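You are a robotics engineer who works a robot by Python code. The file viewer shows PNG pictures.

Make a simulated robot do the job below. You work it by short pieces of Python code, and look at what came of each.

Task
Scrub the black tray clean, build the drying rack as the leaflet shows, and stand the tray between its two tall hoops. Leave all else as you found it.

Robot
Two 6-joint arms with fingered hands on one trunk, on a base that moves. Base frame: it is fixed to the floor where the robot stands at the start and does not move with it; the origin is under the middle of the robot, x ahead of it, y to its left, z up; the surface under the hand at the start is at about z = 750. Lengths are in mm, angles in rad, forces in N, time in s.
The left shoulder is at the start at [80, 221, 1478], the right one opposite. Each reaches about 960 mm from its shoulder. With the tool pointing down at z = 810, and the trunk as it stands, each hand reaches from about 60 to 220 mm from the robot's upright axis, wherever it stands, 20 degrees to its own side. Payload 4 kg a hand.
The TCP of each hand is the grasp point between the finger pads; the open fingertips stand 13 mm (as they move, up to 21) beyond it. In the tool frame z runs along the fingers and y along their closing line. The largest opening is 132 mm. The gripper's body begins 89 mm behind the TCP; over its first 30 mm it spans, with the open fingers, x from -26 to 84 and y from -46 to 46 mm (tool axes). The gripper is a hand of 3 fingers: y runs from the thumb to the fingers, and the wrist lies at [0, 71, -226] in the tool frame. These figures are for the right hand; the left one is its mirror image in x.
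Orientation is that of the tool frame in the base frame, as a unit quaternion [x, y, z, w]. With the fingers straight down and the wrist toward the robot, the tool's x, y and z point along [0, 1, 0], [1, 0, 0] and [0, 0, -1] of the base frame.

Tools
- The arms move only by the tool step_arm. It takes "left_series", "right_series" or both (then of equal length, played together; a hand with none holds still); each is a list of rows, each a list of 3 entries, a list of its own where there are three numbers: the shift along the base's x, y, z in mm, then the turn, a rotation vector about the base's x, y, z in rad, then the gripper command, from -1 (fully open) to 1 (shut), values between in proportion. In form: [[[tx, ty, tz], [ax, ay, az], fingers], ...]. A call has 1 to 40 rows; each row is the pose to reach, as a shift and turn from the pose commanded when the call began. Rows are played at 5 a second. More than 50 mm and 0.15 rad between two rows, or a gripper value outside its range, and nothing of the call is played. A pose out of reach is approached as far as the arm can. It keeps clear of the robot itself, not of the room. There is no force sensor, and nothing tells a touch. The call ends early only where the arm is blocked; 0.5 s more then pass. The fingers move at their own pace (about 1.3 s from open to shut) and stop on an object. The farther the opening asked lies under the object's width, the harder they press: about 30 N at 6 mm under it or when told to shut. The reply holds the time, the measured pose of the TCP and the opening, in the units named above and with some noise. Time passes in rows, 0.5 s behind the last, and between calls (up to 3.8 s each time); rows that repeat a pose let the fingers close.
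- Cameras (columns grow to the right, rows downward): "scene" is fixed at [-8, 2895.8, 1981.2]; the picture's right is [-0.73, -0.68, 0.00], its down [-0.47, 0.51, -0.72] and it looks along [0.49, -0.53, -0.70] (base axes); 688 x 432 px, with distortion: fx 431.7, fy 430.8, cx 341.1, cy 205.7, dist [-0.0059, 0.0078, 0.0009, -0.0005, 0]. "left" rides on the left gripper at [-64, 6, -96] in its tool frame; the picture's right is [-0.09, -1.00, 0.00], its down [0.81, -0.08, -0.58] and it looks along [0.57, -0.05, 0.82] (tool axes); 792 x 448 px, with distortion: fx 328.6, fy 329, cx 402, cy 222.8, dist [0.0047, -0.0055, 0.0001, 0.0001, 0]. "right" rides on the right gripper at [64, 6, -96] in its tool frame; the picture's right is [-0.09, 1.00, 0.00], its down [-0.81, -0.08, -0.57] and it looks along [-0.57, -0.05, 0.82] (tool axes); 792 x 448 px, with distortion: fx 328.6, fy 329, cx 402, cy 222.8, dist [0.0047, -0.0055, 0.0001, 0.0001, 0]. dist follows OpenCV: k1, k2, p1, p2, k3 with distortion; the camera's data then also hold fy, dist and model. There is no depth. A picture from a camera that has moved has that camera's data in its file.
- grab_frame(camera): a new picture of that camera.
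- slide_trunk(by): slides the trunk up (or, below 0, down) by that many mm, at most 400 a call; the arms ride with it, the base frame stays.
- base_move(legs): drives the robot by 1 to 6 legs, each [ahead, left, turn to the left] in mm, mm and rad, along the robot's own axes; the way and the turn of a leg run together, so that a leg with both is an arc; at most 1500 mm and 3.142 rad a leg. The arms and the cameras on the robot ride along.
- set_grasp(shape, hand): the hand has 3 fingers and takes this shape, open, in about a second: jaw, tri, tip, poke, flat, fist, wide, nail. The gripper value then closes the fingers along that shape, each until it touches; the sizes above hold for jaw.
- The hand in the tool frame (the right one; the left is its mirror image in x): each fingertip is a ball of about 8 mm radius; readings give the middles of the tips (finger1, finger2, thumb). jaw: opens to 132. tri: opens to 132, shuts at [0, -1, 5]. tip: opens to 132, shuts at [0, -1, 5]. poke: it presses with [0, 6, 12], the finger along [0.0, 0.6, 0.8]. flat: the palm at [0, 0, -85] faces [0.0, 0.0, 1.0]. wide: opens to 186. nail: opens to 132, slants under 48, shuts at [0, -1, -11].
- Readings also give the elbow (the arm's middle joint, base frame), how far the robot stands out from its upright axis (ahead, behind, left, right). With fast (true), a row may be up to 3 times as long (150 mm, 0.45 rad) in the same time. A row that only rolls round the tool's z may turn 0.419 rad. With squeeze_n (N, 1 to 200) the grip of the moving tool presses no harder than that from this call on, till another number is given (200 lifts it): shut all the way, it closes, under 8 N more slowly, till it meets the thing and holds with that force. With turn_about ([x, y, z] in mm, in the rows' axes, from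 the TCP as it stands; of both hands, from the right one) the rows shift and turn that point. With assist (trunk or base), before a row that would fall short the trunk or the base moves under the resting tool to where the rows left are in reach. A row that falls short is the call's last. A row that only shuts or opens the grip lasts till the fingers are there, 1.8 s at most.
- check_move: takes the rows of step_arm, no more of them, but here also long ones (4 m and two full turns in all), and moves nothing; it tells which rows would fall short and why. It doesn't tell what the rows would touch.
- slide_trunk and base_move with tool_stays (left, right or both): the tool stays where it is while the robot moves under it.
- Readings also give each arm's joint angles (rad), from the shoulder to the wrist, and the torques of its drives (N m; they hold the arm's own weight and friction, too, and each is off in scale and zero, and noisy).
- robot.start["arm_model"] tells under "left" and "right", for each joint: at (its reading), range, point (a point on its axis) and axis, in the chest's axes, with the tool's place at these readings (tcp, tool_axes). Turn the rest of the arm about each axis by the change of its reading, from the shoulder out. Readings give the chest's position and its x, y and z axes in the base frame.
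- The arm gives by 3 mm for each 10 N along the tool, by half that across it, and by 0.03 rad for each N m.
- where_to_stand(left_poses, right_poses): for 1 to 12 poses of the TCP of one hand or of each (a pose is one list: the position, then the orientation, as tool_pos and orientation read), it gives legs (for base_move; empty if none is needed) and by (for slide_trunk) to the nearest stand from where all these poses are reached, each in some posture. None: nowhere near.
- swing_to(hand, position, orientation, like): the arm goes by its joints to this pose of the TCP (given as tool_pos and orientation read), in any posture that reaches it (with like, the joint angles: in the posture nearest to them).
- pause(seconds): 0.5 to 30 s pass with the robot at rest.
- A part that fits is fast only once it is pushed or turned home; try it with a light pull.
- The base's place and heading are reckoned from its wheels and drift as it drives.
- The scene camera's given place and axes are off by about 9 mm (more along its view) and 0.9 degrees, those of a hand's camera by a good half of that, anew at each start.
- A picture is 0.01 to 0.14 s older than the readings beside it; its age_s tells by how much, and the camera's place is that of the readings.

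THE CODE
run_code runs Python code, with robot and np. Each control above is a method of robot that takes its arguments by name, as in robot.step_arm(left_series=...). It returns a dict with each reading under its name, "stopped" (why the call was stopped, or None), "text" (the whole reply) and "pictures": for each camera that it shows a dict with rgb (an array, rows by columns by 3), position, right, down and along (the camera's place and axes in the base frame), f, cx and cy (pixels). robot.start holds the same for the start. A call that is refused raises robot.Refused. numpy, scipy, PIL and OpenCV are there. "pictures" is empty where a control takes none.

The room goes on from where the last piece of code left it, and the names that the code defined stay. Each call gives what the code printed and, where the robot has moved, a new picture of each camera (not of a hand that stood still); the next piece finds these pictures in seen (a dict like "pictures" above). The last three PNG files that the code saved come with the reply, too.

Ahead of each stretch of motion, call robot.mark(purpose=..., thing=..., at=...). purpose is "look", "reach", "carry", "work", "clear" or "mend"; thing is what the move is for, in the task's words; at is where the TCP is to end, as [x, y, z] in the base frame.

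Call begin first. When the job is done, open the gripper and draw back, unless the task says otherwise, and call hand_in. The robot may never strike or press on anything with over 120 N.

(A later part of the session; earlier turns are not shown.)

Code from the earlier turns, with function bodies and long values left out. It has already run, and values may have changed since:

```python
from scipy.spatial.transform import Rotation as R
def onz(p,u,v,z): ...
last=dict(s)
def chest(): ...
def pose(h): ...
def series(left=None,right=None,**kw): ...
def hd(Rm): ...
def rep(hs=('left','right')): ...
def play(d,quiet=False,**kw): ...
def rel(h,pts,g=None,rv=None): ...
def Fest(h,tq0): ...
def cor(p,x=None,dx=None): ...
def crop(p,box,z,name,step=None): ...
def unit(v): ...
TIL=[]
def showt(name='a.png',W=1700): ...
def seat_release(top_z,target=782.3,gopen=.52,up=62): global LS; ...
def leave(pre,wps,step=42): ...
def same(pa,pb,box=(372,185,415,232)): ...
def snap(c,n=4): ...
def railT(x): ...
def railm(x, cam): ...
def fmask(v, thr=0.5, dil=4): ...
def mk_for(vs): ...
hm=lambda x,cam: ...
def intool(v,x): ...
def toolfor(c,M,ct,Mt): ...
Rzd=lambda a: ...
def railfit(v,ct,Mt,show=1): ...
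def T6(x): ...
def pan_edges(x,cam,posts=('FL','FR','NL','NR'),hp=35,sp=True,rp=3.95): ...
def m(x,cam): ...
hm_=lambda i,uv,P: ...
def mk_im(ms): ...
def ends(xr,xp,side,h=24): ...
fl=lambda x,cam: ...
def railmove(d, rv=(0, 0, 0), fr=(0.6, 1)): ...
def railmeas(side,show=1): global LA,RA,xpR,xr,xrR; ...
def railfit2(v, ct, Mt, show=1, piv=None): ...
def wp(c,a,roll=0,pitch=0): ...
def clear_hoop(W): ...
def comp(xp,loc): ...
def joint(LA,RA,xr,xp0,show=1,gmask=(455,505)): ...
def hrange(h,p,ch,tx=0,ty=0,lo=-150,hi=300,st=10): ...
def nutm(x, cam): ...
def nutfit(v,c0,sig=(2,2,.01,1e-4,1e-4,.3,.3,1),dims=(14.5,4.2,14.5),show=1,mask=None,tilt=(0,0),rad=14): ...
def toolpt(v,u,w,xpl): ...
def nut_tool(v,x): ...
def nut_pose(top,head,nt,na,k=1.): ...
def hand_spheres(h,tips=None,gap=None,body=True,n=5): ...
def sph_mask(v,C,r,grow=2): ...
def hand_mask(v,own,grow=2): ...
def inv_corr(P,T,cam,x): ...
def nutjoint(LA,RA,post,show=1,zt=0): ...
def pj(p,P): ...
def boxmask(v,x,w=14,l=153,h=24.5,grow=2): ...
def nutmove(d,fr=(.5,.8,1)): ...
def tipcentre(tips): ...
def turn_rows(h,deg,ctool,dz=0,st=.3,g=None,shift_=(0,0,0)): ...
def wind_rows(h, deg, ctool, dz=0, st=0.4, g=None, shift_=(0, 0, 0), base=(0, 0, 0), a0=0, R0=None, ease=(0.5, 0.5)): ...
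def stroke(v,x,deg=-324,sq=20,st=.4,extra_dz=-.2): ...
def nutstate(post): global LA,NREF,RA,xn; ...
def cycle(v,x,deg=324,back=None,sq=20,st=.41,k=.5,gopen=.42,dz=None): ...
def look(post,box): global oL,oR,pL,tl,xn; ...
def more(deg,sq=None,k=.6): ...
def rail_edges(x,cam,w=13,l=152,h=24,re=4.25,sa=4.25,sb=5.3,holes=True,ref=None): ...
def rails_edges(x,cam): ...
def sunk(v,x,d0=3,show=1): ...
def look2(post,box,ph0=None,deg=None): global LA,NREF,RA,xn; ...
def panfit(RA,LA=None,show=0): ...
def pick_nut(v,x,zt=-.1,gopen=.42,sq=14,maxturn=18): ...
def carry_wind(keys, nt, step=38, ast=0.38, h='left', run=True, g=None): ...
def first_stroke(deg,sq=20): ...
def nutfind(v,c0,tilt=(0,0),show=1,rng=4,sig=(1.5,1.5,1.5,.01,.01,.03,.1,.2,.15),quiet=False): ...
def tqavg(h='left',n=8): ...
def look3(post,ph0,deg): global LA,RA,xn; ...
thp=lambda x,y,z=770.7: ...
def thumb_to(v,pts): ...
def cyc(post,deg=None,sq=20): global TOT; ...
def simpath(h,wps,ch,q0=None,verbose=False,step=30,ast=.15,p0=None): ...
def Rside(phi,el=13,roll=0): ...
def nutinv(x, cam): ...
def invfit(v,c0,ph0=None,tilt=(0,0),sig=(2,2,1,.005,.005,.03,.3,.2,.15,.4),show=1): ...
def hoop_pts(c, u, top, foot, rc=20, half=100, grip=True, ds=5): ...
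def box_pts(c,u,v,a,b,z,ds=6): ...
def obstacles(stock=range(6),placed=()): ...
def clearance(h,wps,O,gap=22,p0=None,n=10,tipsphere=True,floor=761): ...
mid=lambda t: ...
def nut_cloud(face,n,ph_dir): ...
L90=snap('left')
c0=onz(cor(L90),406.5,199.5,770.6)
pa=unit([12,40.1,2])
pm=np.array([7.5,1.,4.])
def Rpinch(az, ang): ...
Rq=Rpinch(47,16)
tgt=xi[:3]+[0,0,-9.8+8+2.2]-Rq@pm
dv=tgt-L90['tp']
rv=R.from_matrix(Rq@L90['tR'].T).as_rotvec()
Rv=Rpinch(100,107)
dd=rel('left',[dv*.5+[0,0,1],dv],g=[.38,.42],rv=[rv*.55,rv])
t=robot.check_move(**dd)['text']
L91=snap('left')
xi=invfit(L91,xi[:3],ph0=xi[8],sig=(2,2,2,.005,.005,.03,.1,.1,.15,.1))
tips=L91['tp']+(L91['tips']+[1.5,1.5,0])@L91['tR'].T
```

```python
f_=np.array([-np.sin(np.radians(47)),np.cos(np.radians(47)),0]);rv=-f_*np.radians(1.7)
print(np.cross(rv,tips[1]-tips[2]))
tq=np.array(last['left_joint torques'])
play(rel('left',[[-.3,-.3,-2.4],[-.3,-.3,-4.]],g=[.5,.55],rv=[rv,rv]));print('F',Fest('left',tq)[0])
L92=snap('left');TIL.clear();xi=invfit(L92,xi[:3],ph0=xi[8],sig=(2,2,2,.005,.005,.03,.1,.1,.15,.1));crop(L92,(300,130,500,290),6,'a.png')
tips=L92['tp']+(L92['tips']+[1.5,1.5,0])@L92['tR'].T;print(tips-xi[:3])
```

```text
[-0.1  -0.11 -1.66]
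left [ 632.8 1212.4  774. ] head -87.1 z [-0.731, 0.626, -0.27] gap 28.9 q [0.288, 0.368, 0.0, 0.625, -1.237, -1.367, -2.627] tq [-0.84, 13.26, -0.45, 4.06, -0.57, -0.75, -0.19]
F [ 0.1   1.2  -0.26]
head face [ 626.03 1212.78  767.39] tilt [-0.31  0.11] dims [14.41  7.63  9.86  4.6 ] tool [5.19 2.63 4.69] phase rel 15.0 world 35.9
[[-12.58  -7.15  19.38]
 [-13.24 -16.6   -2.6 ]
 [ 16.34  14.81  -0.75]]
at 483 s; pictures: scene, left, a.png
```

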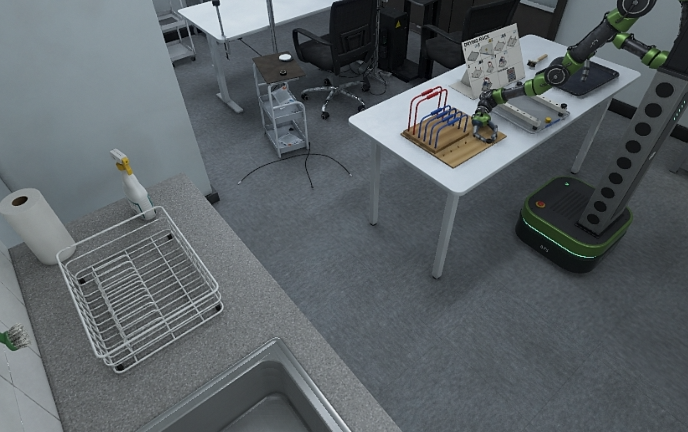

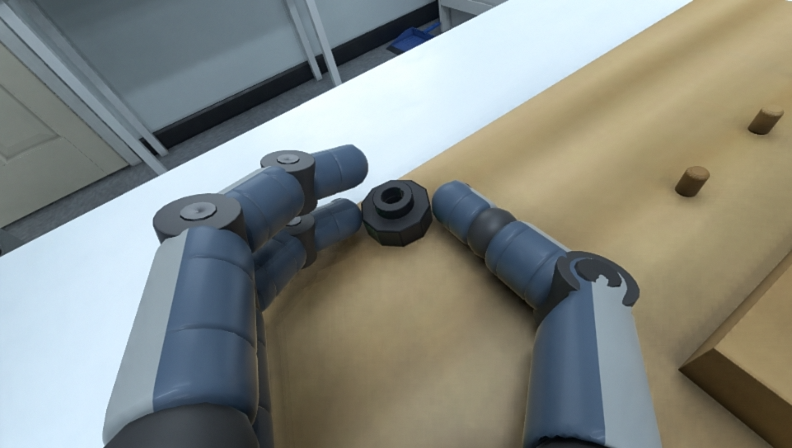

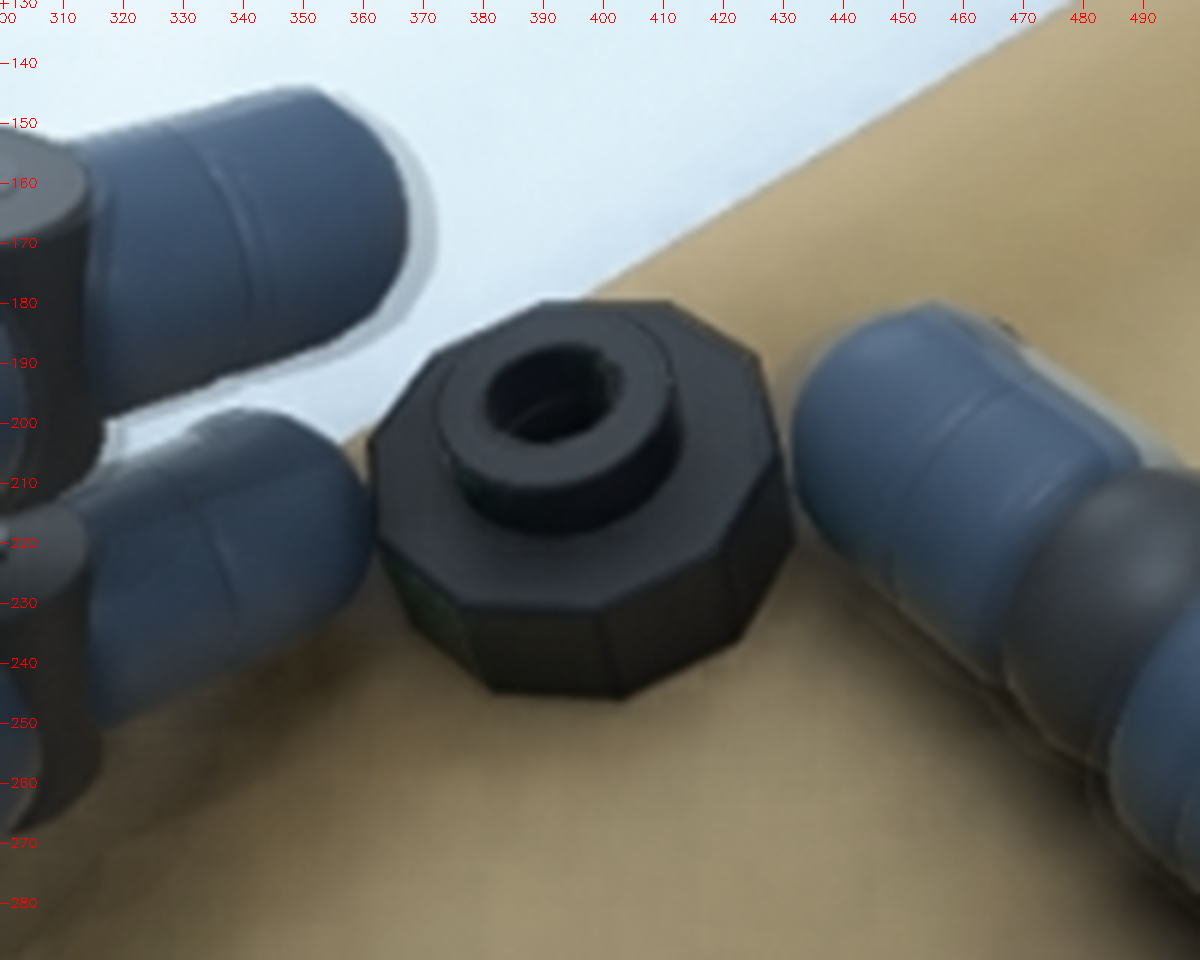

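```python
rv=f_*np.radians(2.);b=L92['tR']@pm;d=f_*1.7+[0,0,-.5]+b-R.from_rotvec(rv).apply(b)
play(rel('left',[d,d,d],g=[.55,.6,1],rv=[rv]*3),squeeze_n=7);print(last['left_fingertips'])
play(rel('left',[[0,0,4],[1,-1,11]]));print(last['left_fingertips'])
L93=snap('left');TIL.clear();xi=invfit(L93,L93['tp']+L93['tR']@pm+[0,0,2],ph0=xi[8],sig=(2,2,2,.1,.1,.03,.1,.1,.25,.1));showt('a.png')
tips=L93['tp']+(L93['tips']+[1.5,1.5,0])@L93['tR'].T;print(tips-xi[:3])
```

```text
left [ 631.3 1212.6  774.9] head -89.9 z [-0.738, 0.618, -0.27] gap 22.0 q [0.295, 0.361, 0.0, 0.644, -1.216, -1.361, -2.667] tq [-0.31, 13.13, -0.37, 3.77, -0.35, -0.42, 0.0]
[[-11.8, 11.0, 5.1], [11.8, 21.8, 5.2], [-0.2, -22.3, 4.7]]
left [ 631.7 1211.7  784.4] head -89.9 z [-0.738, 0.618, -0.273] gap 17.5 q [0.291, 0.328, 0.0, 0.735, -1.204, -1.384, -2.723] tq [-0.79, 13.57, -0.1, 4.26, -0.79, -0.83, -0.22]
[[-11.7, 4.6, 3.9], [11.9, 20.0, 5.3], [0.1, -20.4, 4.4]]
head face [ 626.37 1212.06  778.07] tilt [-1.86  0.64] dims [14.41  7.73  9.79  4.53] tool [5.36 2.67 4.84] phase rel 15.8 world 33.6
[[ -1.61   3.36  15.52]
 [-13.08 -15.65  -1.91]
 [ 14.91  15.79  -2.84]]
at 486 s; pictures: scene, left, a.png
```

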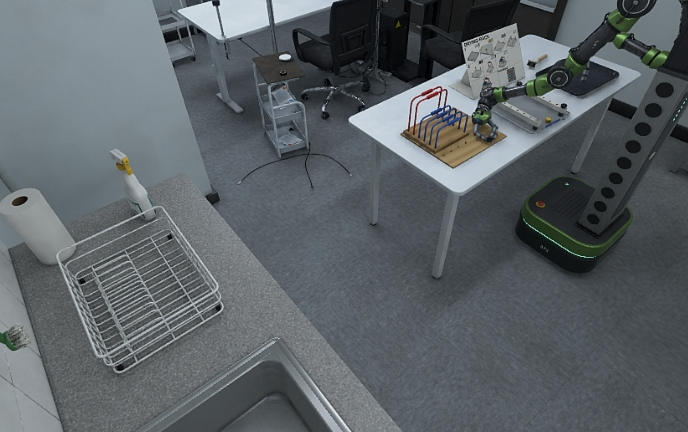

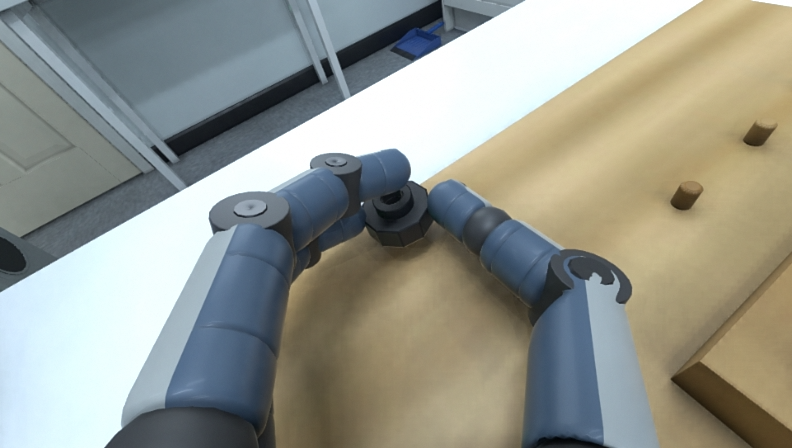

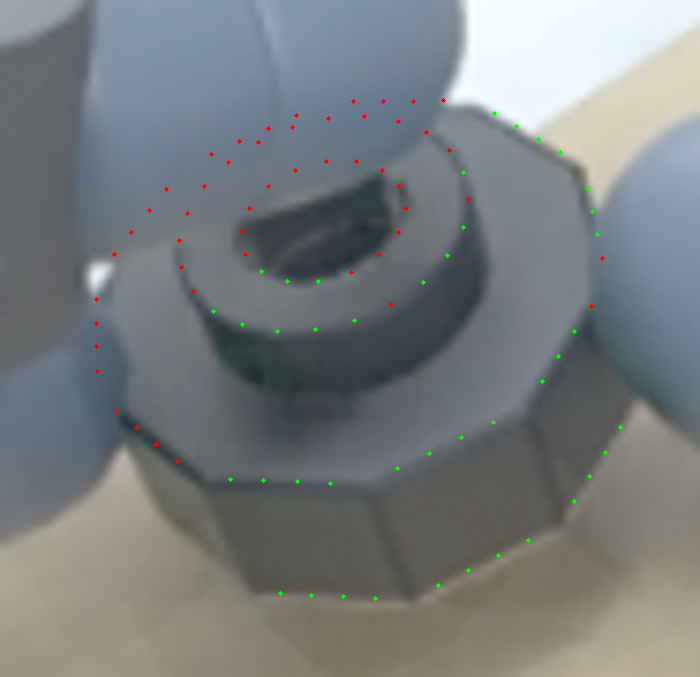

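```python
import inspect
from PIL import Image
L94=snap('left');S94=snap('scene');R94=snap('right')
Image.fromarray(L94['rgb'].astype(np.uint8)).resize((1584,896),Image.LANCZOS).save('a.png')
Image.fromarray(S94['rgb'].astype(np.uint8)).resize((1376,864),Image.LANCZOS).save('b.png')
Image.fromarray(R94['rgb'].astype(np.uint8)).resize((1584,896),Image.LANCZOS).save('c.png')
rep()
print({k:v for k,v in last.items() if k not in('text',)})
```

```text
left [ 631.75 1213.02  783.49] head -90.1 z [-0.737, 0.619, -0.271] gap 17.5 q [0.291, 0.328, 0.0, 0.735, -1.204, -1.384, -2.723] tq [-0.79, 13.57, -0.1, 4.26, -0.79, -0.83, -0.22]
right [536.46 557.21 878.26] head -108.4 z [0.11, 0.359, -0.927] gap 131.9 q [0.005, -0.49, 0.0, 2.25, 0.222, -1.014, -2.89] tq [-0.61, 0.84, 0.51, 10.39, 0.09, 0.46, -0.18]
{'stopped': None, 't': 485.9, 'left_tool_pos': [np.float64(631.7474393313356), np.float64(1213.018581140519), np.float64(783.4900607669358)], 'left_orientation': [np.float64(0.6972136133311813), np.float64(-0.3863933841078772), np.float64(-0.5926211225797994), np.float64(-0.11573044187074959)], 'left_finger_gap': 17.5, 'left_shape': 'jaw', 'left_fingertips': [[-11.7, 4.6, 3.9], [11.9, 20.0, 5.3], [0.1, -20.4, 4.4]], 'left_joint angles': [0.291, 0.328, 0.0, 0.735, -1.204, -1.384, -2.723], 'left_joint torques': [-0.79, 13.57, -0.1, 4.26, -0.79, -0.83, -0.22], 'left_elbow': [472.1, 986.6, 1065.0], 'right_tool_pos': [np.float64(536.4634523235105), np.float64(557.2075182713551), np.float64(878.2621496545408)], 'right_orientation': [np.float64(-0.5748750983787005), np.float64(0.7955463732828891), np.float64(0.11546452382141592), np.float64(0.1526189141594672)], 'right_finger_gap': 131.9, 'right_shape': 'jaw', 'right_fingertips': [[11.8, 73.6, 5.9], [-11.7, 74.7, 6.3], [-0.3, -74.5, 4.3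]], 'right_joint angles': [0.005, -0.49, 0.0, 2.25, 0.222, -1.014, -2.89], 'right_joint torques': [-0.61, 0.84, 0.51, 10.39, 0.09, 0.46, -0.18], 'right_elbow': [105.0, 557.4, 1062.3], 'trunk travel left (down, up)': [-663.0, 177.0], 'robot x, y, heading': [201.3, 758.7, -0.165], 'stands out': [558.0, 290.0, 548.0, 292.0], 'chest position': [204.6, 762.3, 1410.6], 'chest axes': [[0.9873, -0.1586, -0.0015], [0.1586, 0.9873, -0.0005], [0.0015, 0.0002, 1.0]], 'pictures': {'scene': {'position': array([  -8. , 2895.8, 1981.2]), 'right': array([-0.73, -0.68,  0.  ]), 'down': array([-0.47,  0.51, -0.72]), 'along': array([ 0.49, -0.53, -0.7 ]), 'f': 431.7, 'cx': 341.1, 'cy': 205.7, 'fy': 430.8, 'dist': array([-0.01,  0.01,  0.  , -0.  ,  0.  ]), 'model': 'radial', 'age_s': 0.05, 'rgb': array([[[130, 142, 147],
        [131, 144, 149],
        [132, 146, 150],
        ...,
        [108, 119, 124],
        [108, 119, 124],
        [106, 118, 123]],

       [[130, 143, 148],
        [129, 142, 148],
        [132, 145, 150],
        ...,
        [108, 118, 123],
        [108, 119, 124],
        [108, 119, 124]],

       [[131, 144, 151],
        [130, 144, 150],
        [130, 143, 149],
        ...,
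        [107, 118, 123],
        [109, 119, 124],
        [107, 118, 124]],

       ...,

       [[151, 157, 158],
        [149, 155, 156],
        [149, 155, 157],
        ...,
        [ 75,  82,  85],
        [ 79,  85,  89],
        [ 76,  84,  88]],

       [[149, 155, 158],
        [149, 155, 157],
        [148, 155, 157],
        ...,
        [ 70,  77,  80],
        [ 73,  80,  84],
        [ 76,  84,  88]],

       [[150, 155, 159],
        [149, 155, 157],
        [150, 156, 158],
        ...,
        [ 71,  78,  82],
        [ 76,  83,  86],
        [ 79,  85,  89]]], shape=(432, 688, 3), dtype=uint8)}, 'right': {'position': array([ 568.1,  135.4, 1015.4]), 'right': array([ 1.  , -0.09, -0.  ]), 'down': array([-0.07, -0.81,  0.58]), 'along': array([-0.05, -0.57, -0.82]), 'f': 328.6, 'cx': 402.0, 'cy': 222.8, 'fy': 329.0, 'dist': array([ 0.  , -0.01,  0.  ,  0.  ,  0.  ]), 'model': 'radial', 'age_s': 0.05, 'rgb': array([[[ 90,  92,  96],
        [ 90,  92,  96],
        [ 90,  91,  96],
        ...,
        [192, 200, 213],
        [191, 199, 212],
        [190, 199, 211]],

       [[ 91,  92,  97],
        [ 88,  90,  95],
        [ 91,  92,  97],
        ...,
        [192, 200, 213],
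        [192, 200, 212],
        [191, 199, 211]],

       [[ 89,  91,  96],
        [ 85,  88,  93],
        [ 86,  88,  93],
        ...,
        [192, 200, 212],
        [191, 199, 211],
        [191, 199, 210]],

       ...,

       [[107, 112, 113],
        [107, 111, 112],
        [108, 112, 112],
        ...,
        [117, 124, 131],
        [117, 125, 132],
        [118, 126, 132]],

       [[108, 112, 113],
        [108, 112, 113],
        [108, 111, 113],
        ...,
        [117, 123, 131],
        [117, 124, 131],
        [119, 125, 132]],

       [[109, 112, 113],
        [108, 110, 113],
        [108, 112, 114],
        ...,
        [118, 123, 131],
        [117, 123, 130],
        [119, 125, 132]]], shape=(448, 792, 3), dtype=uint8)}, 'left': {'position': array([ 257.6,  676.8, 1040. ]), 'right': array([-1.  , -0.09,  0.  ]), 'down': array([-0.08,  0.82,  0.57]), 'along': array([-0.05,  0.57, -0.82]), 'f': 328.6, 'cx': 402.0, 'cy': 222.8, 'fy': 329.0, 'dist': array([ 0.  , -0.01,  0.  ,  0.  ,  0.  ]), 'model': 'radial', 'age_s': 0.035, 'rgb': array([[[122, 138, 150],
        [123, 141, 152],
        [122, 140, 151],
        ...,
        [ 88,  99, 106],
        [ 92, 102, 110],
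        [ 94, 105, 113]],

       [[145, 162, 175],
        [132, 150, 163],
        [123, 142, 153],
        ...,
        [ 93, 104, 111],
        [ 95, 106, 113],
        [ 93, 104, 111]],

       [[196, 215, 229],
        [183, 202, 215],
        [163, 183, 195],
        ...,
        [ 94, 105, 112],
        [ 92, 104, 111],
        [ 89, 101, 107]],

       ...,

       [[231, 229, 236],
        [140, 125, 130],
        [ 77,  45,  49],
        ...,
        [ 84,  98, 105],
        [ 83,  97, 104],
        [ 83,  96, 103]],

       [[151, 128, 132],
        [ 84,  50,  54],
        [ 73,  27,  30],
        ...,
        [ 84,  97, 105],
        [ 85,  98, 106],
        [ 83,  97, 104]],

       [[ 88,  46,  47],
        [ 83,  33,  34],
        [ 90,  33,  35],
        ...,
        [ 83,  96, 104],
        [ 83,  96, 104],
        [ 83,  96, 104]]], shape=(448, 792, 3), dtype=uint8)}}, 'arm_model': {'left': {'at': [1.13446, 0.54611, 0.0, 1.12137, -0.66794, -1.92108, -1.28858], 'range': [[-1.8675, 1.8675], [-1.15192, 2.16421], [0.0, 0.0], [0.03491, 2.56563], [-2.86234, 2.86234], [-2.00713, 2.00713], [-3.00197, 3.00197]], 'point': [[76.0, 217.3, 104.4], [76.3, 217.5, 0.8], [101.2, 270.7, -95.1], [173.1, 424.1, -299.2], [220.7, 526.2, -326.1], [318.5, 735.9, -303.0], [273.7, 736.1, -356.8]], 'axis': [[-0.0025, -0.0022, 1.0], [0.9063, -0.4227, 0.0013], [0.0, 0.0, 0.0], [0.9063, -0.4227, 0.0013], [-0.4205, -0.9018, -0.0995], [0.7383, -0.2763, -0.6153], [0.6396, -0.0026, 0.7687]], 'slides': [False, False, False, False, False, False, False], 'tcp': [248.7, 736.7, -528.9], 'tool_axes': [[0.0, 1.0, 0.0034], [1.0, 0.0, 0.0041], [0.0041, 0.0034, -1.0]]}, 'right': {'at': [-0.4866, 0.784, 0.0, 0.62238, 0.34016, -2.01917, 0.53704], 'range': [[-1.8675, 1.8675], [-1.15192, 2.16421],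 [0.0, 0.0], [0.03491, 2.56563], [-2.86234, 2.86234], [-2.00713, 2.00713], [-3.00197, 3.00197]], 'point': [[76.0, -224.3, 103.4], [76.3, -224.1, -0.2], [146.7, -186.8, -79.6], [334.7, -87.2, -237.9], [424.8, -39.5, -293.0], [627.7, 67.9, -330.3], [582.9, 68.0, -384.1]], 'axis': [[0.0025, 0.0022, -1.0], [0.4676, -0.8839, -0.0008], [0.0, 0.0, 0.0], [0.4676, -0.8839, -0.0008], [0.8724, 0.4617, -0.1604], [0.3934, -0.8581, -0.3301], [-0.6396, 0.0025, -0.7687]], 'slides': [False, False, False, False, False, False, False], 'tcp': [557.9, 68.6, -556.2], 'tool_axes': [[-0.0001, 1.0, 0.0033], [1.0, 0.0001, 0.0042], [0.0042, 0.0033, -1.0]]}}, "left joints allow a turn about the tool's z of": [0.175, -0.349], "right joints allow a turn about the tool's z of": [1.571, 0.0]}
at 486 s; pictures: a.png, b.png, c.png
```

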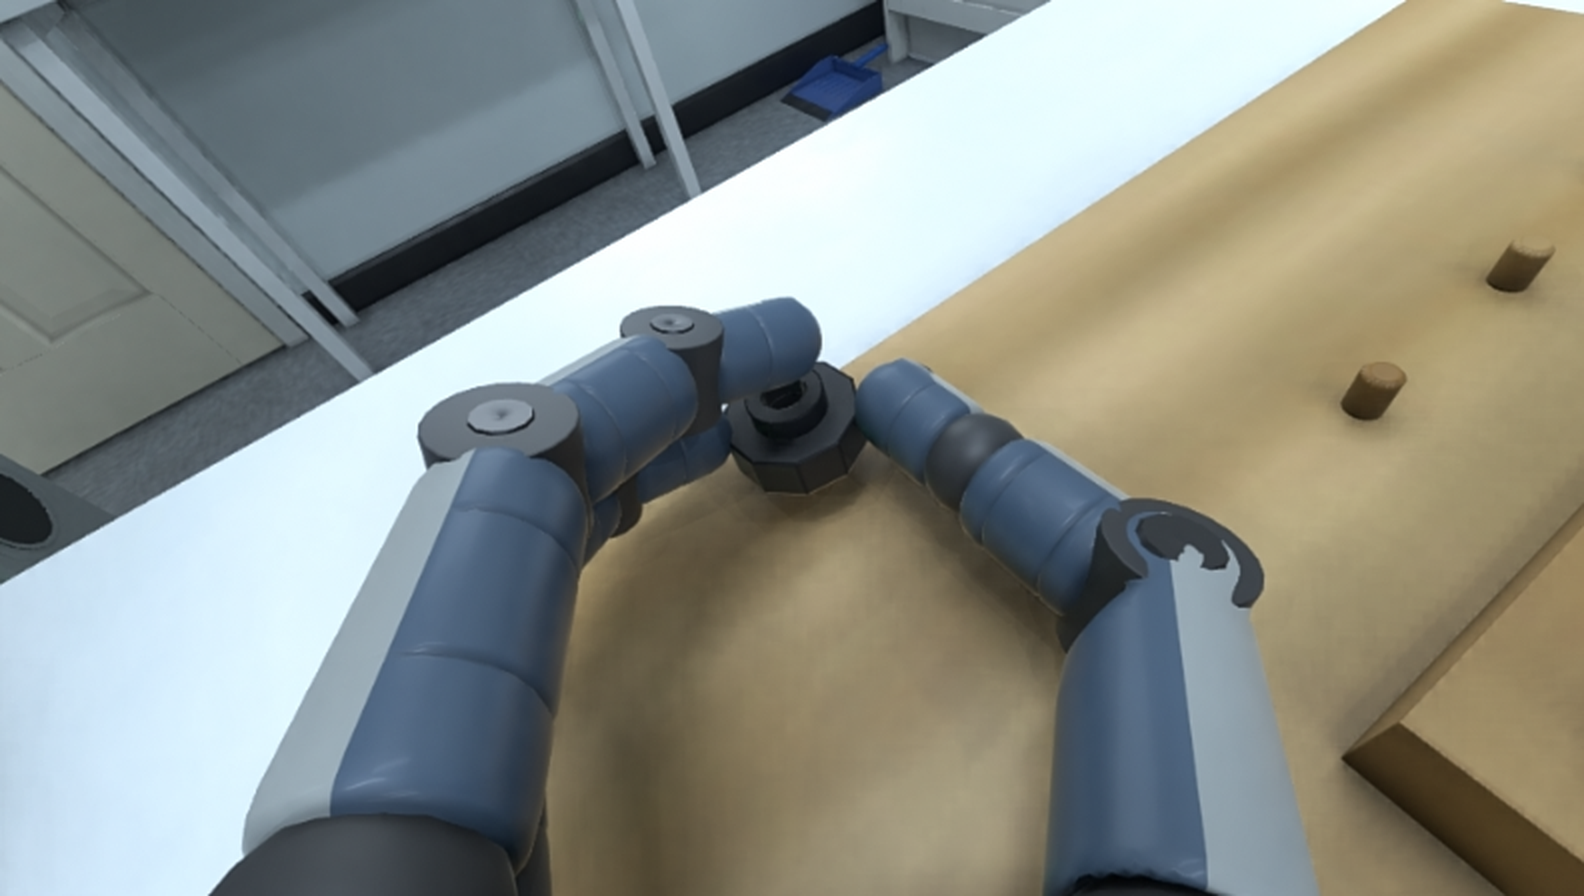

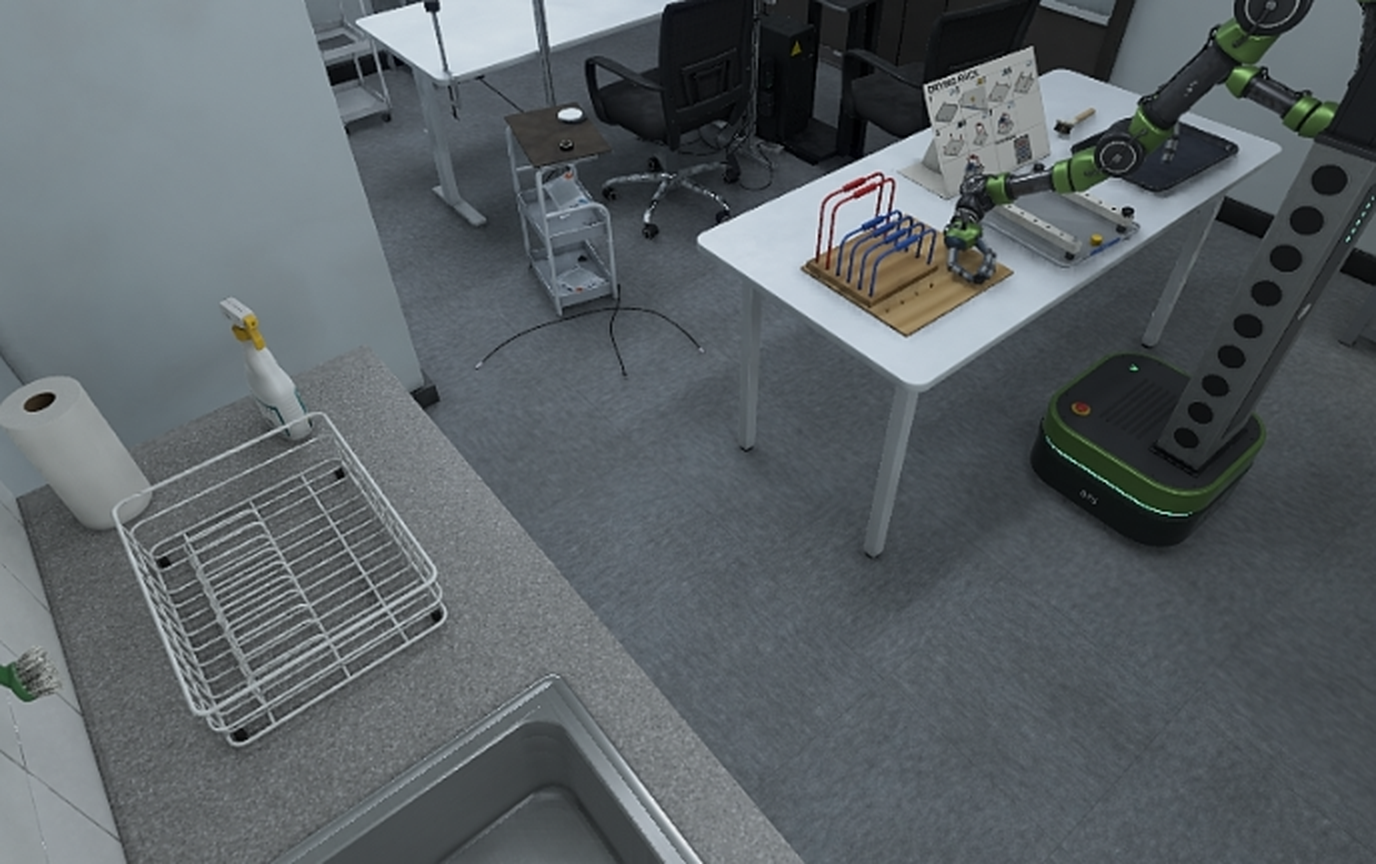

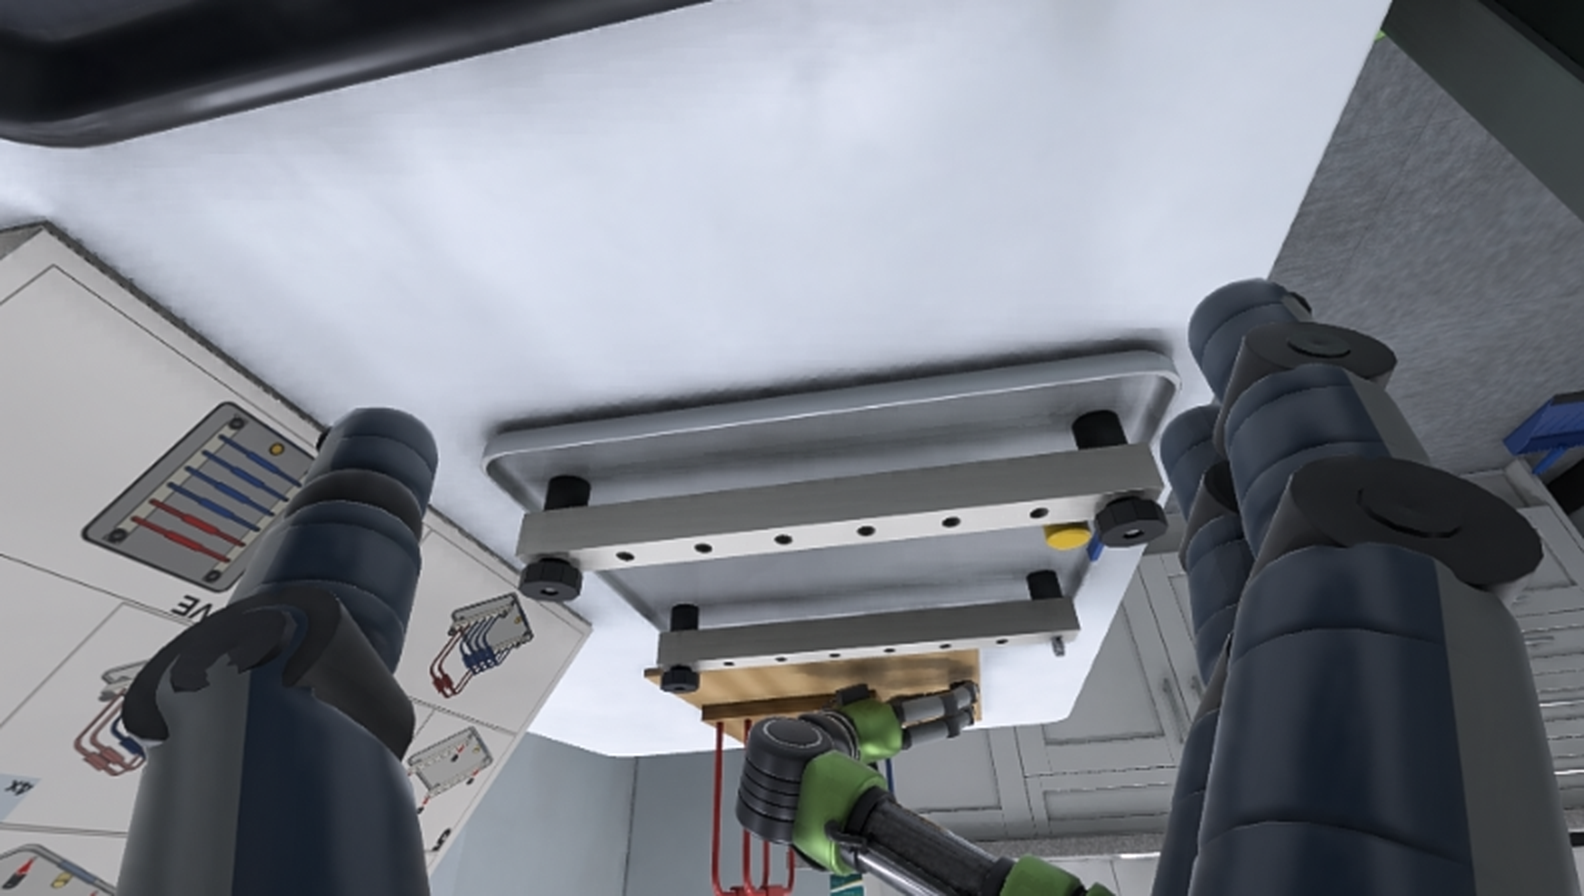

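```python
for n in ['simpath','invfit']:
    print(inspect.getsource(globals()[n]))
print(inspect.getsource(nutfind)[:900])
p0,R0=pose('left')
xi2=invfit(L94,xi[:3],None) if False else None
```

```text
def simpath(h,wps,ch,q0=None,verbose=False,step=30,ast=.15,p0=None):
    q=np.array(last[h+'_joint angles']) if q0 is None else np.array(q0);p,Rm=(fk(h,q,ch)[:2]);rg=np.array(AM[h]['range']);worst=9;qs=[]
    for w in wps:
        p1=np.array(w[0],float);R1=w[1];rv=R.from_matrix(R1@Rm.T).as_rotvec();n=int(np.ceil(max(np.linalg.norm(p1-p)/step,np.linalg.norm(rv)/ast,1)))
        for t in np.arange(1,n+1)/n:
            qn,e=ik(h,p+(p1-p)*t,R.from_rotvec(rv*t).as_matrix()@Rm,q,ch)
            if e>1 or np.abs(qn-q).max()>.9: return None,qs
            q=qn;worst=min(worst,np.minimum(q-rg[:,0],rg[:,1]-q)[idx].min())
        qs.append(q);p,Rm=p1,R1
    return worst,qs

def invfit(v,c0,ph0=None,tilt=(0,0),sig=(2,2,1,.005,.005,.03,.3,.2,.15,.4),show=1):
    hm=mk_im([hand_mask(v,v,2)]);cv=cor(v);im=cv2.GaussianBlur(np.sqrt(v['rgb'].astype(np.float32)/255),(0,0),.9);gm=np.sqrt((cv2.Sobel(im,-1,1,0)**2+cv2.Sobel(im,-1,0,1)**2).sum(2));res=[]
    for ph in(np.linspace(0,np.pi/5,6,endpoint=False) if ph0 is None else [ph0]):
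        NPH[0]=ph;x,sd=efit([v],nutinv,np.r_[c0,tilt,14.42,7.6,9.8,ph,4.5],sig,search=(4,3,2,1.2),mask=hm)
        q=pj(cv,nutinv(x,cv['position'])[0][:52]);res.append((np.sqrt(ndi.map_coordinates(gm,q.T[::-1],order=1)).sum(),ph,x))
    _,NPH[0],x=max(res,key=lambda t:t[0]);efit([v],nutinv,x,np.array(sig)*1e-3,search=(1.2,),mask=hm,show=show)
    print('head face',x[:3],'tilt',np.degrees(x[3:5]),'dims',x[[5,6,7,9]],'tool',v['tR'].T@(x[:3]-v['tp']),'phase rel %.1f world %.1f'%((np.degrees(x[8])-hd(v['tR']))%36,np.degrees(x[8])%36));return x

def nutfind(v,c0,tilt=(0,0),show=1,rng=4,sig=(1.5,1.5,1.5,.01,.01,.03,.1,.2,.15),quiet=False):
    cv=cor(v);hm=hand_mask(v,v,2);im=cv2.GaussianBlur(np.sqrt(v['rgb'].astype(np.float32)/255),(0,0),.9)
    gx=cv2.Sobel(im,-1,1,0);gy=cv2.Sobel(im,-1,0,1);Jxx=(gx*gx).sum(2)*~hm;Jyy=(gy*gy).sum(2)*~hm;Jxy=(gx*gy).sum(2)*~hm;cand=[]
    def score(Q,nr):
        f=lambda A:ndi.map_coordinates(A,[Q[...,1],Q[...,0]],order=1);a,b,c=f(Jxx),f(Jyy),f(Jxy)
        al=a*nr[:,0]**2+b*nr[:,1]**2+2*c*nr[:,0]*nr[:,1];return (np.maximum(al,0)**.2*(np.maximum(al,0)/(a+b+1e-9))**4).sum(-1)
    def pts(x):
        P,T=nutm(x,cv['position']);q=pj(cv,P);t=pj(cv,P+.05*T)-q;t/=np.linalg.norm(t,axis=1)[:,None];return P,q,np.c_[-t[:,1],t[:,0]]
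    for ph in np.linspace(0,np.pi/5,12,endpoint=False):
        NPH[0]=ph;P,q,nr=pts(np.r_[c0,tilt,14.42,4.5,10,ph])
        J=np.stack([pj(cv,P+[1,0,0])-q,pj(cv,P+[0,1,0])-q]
at 486 s; pictures: none, as the robot has not moved
```

```python
ch=chest();O=obstacles()
p0,R0=pose('left');ft=R0.T@(xi[:3]-p0);nt_=R0.T@unit([xi[3],xi[4],1]);ct_=ft-4.9*nt_
print(ft,nt_,ct_)
def wp(c,Rm): return (np.array(c,float)-Rm@ct_,Rm)
for tgt in [(648,1192),(650,1165)]:
  for az in (70,85,100,115,130,145):
    s=''
    for ang in (100,107,115,122,130,138):
        w=[wp([632,1207,790],Rpinch(47+(az-47)*.3,50)),wp([*tgt,790],Rpinch(az,ang))]
        m,qs=simpath('left',w,ch)
        n_=w[-1][1]@nt_
        s+=' %d:%s(%.0f)'%(ang,'--' if m is None else '%.2f'%m,np.degrees(np.arccos(n_[2])))
    print(tgt,az,s)
```

```text
[5.36 2.67 4.84] [-0.92  0.31 -0.24] [9.86 1.15 6.01]
(648, 1192) 70  100:0.11(86) 107:0.09(93) 115:--(101) 122:--(108) 130:--(116) 138:--(124)
(648, 1192) 85  100:0.17(86) 107:0.17(93) 115:0.17(101) 122:0.17(108) 130:0.04(116) 138:--(124)
(648, 1192) 100  100:0.22(86) 107:0.22(93) 115:0.22(101) 122:0.22(108) 130:0.22(116) 138:0.22(124)
(648, 1192) 115  100:0.25(86) 107:0.25(93) 115:0.25(101) 122:0.25(108) 130:0.25(116) 138:0.25(124)
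(648, 1192) 130  100:0.27(86) 107:0.27(93) 115:0.27(101) 122:0.27(108) 130:0.27(116) 138:0.27(124)
(648, 1192) 145  100:0.28(86) 107:0.28(93) 115:0.28(101) 122:0.28(108) 130:0.28(116) 138:0.28(124)
(650, 1165) 70  100:0.11(86) 107:0.11(93) 115:0.02(101) 122:--(108) 130:--(116) 138:--(124)
(650, 1165) 85  100:0.17(86) 107:0.17(93) 115:0.17(101) 122:0.17(108) 130:0.17(116) 138:--(124)
(650, 1165) 100  100:0.22(86) 107:0.22(93) 115:0.22(101) 122:0.22(108) 130:0.22(116) 138:0.22(124)
(650, 1165) 115  100:0.25(86) 107:0.25(93) 115:0.25(101) 122:0.25(108) 130:0.25(116) 138:0.25(124)
(650, 1165) 130  100:0.27(86) 107:0.27(93) 115:0.27(101) 122:0.27(108) 130:0.27(116) 138:0.27(124)
(650, 1165) 145  100:0.28(86) 107:0.28(93) 115:0.28(101) 122:0.28(108) 130:0.28(116) 138:0.28(124)
at 486 s; pictures: none, as the robot has not moved
```

```python
phd=R0.T@np.array([np.cos(xi[8]),np.sin(xi[8]),0]);NC=nut_cloud(ft,nt_,phd)
tips=np.array(last['left_fingertips'])+[1.5,1.5,0]
def low(Rm):
    z=(NC@Rm.T)[:,2].min()
    t=(tips@Rm.T)[:,2]-8-z
    to=[(Rm@[x+1.5,y+1.5,5])[2]-8-z for x,y in((-12,22),(-12,36),(12,36),(0,-36))]
    return z,t,np.array(to)
for ang in (107,122,126,130,138):
    for roll in (0,4,8):
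        Rm=Rpinch(105,ang);ax=unit(np.cross(Rm@pa,[0,0,1]));Rm=R.from_rotvec(ax*np.radians(roll)).as_matrix()@Rm
        z,t,to=low(Rm);n_=Rm@nt_
        print(ang,roll,'nut',round(np.degrees(np.arccos(n_[2]))),'dir',np.round(np.degrees(np.arctan2(n_[1],n_[0]))),'tips over rim',t.round(1),'opened',to.round(1),'head %.0f'%hd(Rm))
print(np.degrees(np.arccos(abs(phd@pa)))%36)
```

```text
107 0 nut 93 dir -164.0 tips over rim [2.5 7.5 6.5] opened [0.7 0.1 7.2 6.6] head -2
107 4 nut 93 dir -163.0 tips over rim [2.4 8.8 4.9] opened [1.7 2.1 9.6 3.9] head -1
107 8 nut 93 dir -163.0 tips over rim [ 2.1 10.   3.2] opened [ 2.6  3.9 11.8  1.1] head 0
122 0 nut 108 dir -164.0 tips over rim [-2.   7.3  6.5] opened [-5.1 -6.7  5.8  7.7] head -5
122 4 nut 108 dir -162.0 tips over rim [-2.2  8.6  4.9] opened [-4.1 -4.7  8.2  5. ] head -2
122 8 nut 108 dir -161.0 tips over rim [-2.4  9.8  3.2] opened [-3.1 -2.8 10.5  2.3] head 0
126 0 nut 112 dir -164.0 tips over rim [-3.3  7.1  6.3] opened [-6.7 -8.5  5.3  7.9] head -5
126 4 nut 112 dir -162.0 tips over rim [-3.5  8.4  4.7] opened [-5.7 -6.6  7.6  5.2] head -3
126 8 nut 112 dir -160.0 tips over rim [-3.7  9.6  3. ] opened [-4.7 -4.7  9.9  2.4] head 0
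130 0 nut 116 dir -164.0 tips over rim [-4.6  6.8  6.1] opened [ -8.3 -10.4   4.7   7.9] head -7
130 4 nut 116 dir -162.0 tips over rim [-4.8  8.1  4.5] opened [-7.3 -8.4  7.1  5.2] head -3
130 8 nut 116 dir -160.0 tips over rim [-5.   9.3  2.8] opened [-6.3 -6.5  9.4  2.5] head -0
138 0 nut 124 dir -163.0 tips over rim [-7.3  5.9  5.4] opened [-11.4 -14.    3.3   7.8] head -9
138 4 nut 124 dir -161.0 tips over rim [-7.5  7.3  3.8] opened [-10.4 -12.1   5.7   5.1] head -5
138 8 nut 123 dir -158.0 tips over rim [-7.7  8.5  2.1] opened [ -9.4 -10.1   8.    2.4] head -1
13.325348959722824
at 486 s; pictures: none, as the robot has not moved
```

```python
def Rlean(az,ang,roll):
    Rm=Rpinch(az,ang);ax=unit(np.cross(Rm@pa,[0,0,1]));return R.from_rotvec(ax*np.radians(roll)).as_matrix()@Rm
Rt=Rlean(105,130,8);zl=(NC@Rt.T)[:,2].min()-(Rt@ct_)[2]
ce=np.array([660,1178,760.5+6.5+4-zl]);print(zl,ce)
w=[wp([634,1206,789],Rpinch(62,50)),wp([648,1192,792],Rlean(85,95,4)),wp(ce,Rt)]
print(simpath('left',w,ch));clearance('left',w,O,gap=18)
dd=series(left=w,step=30,astep=.125);print(len(dd['left_series']),robot.check_move(**dd)['text'][:400])
```

```text
-14.727627087340156 [ 660.   1178.    785.73]
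(np.float64(0.21473490173608356), [array([ 0.48,  0.14,  0.  ,  1.37, -0.75, -1.37, -2.78]), array([ 0.77, -0.11,  0.  ,  1.76, -0.27, -1.1 , -2.46]), array([ 0.8 , -0.37,  0.  ,  1.77, -0.49, -0.5 , -1.62])])
((np.float64(21.8), np.float64(0.1), [0.0, -42.0, -56.0], [727.0, 1225.0, 779.0]), np.float64(8.1))
((np.float64(29.8), np.float64(0.1), [0.0, -20.0, -108.0], [745.0, 1241.0, 866.0]), np.float64(22.3))
((np.float64(69.4), np.float64(0.1), [0.0, -22.0, -9.0], [693.0, 1275.0, 768.0]), np.float64(2.5))
20 every row is in reach
left fingertips at the last pose, as now bent (base frame): [[643.0, 1174.0, 774.0], [662.0, 1159.0, 789.0], [651.0, 1199.0, 782.0]]
at 486 s; pictures: scene
```

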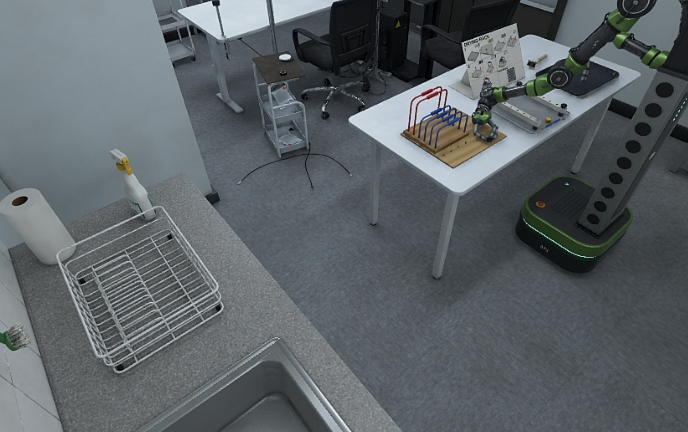

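```python
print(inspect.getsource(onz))
crop(S94,(390,90,530,180),8,'a.png')
for u in [(506.3,135.8),(453.5,166.5),(401,134)]:
    print(onz(cor(S94),u,760))
for u in [(489,325),(322,335)]:
    print(onz(cor(R94),u,760))
```

```text
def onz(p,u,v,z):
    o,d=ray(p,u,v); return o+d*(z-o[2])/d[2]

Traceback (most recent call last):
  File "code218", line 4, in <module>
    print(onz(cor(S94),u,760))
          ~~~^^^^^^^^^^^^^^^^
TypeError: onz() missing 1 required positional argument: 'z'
at 486 s; pictures: a.png
```

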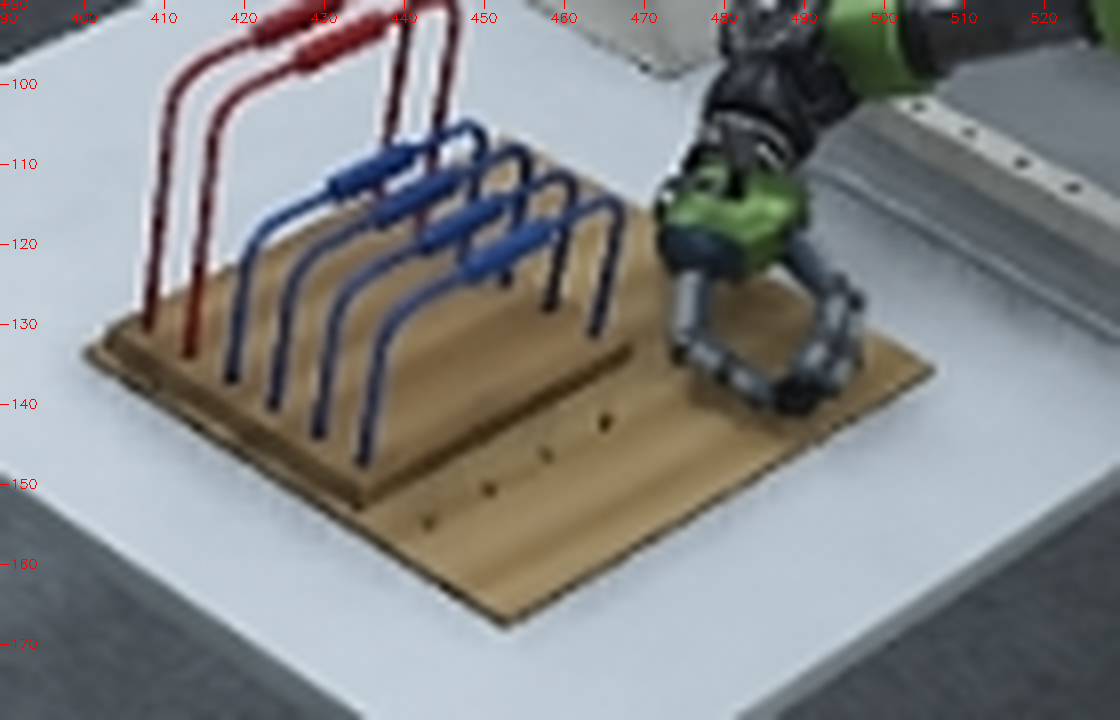

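```python
for u in [(506.3,135.6),(453,167),(400,133.5)]:
    print(onz(cor(S94),*u,760))
for u in [(489,325),(322,335)]:
    print(onz(cor(R94),*u,760))
ce=np.array([662,1185,785.7]);w=[wp([634,1206,789],Rpinch(62,50)),wp([648,1195,792],Rlean(85,95,4)),wp(ce,Rt)]
robot.mark(purpose='mend',thing='fourth nut: turn it collar down',at=list(map(float,w[-1][0])))
dd=series(left=w,step=30,astep=.125);t=robot.check_move(**dd)['text'];assert t.startswith('every'),t
play(dd);print(last['left_fingertips'])
L95=snap('left');crop(L95,(300,110,510,290),6,'a.png');R95=snap('right');crop(R95,(400,300,520,400),8,'b.png')
```

```text
[ 584.07 1118.2   760.  ]
[ 648.93 1487.67  760.  ]
[ 980.61 1433.1   760.  ]
[ 590.17 1136.29  760.  ]
[ 905.87 1031.54  760.  ]
left [ 650.3 1184.8  786. ] head 0.1 z [0.662, 0.018, -0.749] gap 14.4 q [0.819, -0.361, 0.0, 1.77, -0.459, -0.501, -1.649] tq [-1.25, 2.23, -0.07, 6.77, 0.04, 0.55, 0.1]
[[-11.7, 0.0, 2.8], [11.9, 20.0, 5.3], [0.3, -17.5, 3.1]]
at 491 s; pictures: scene, left, a.png, b.png
```

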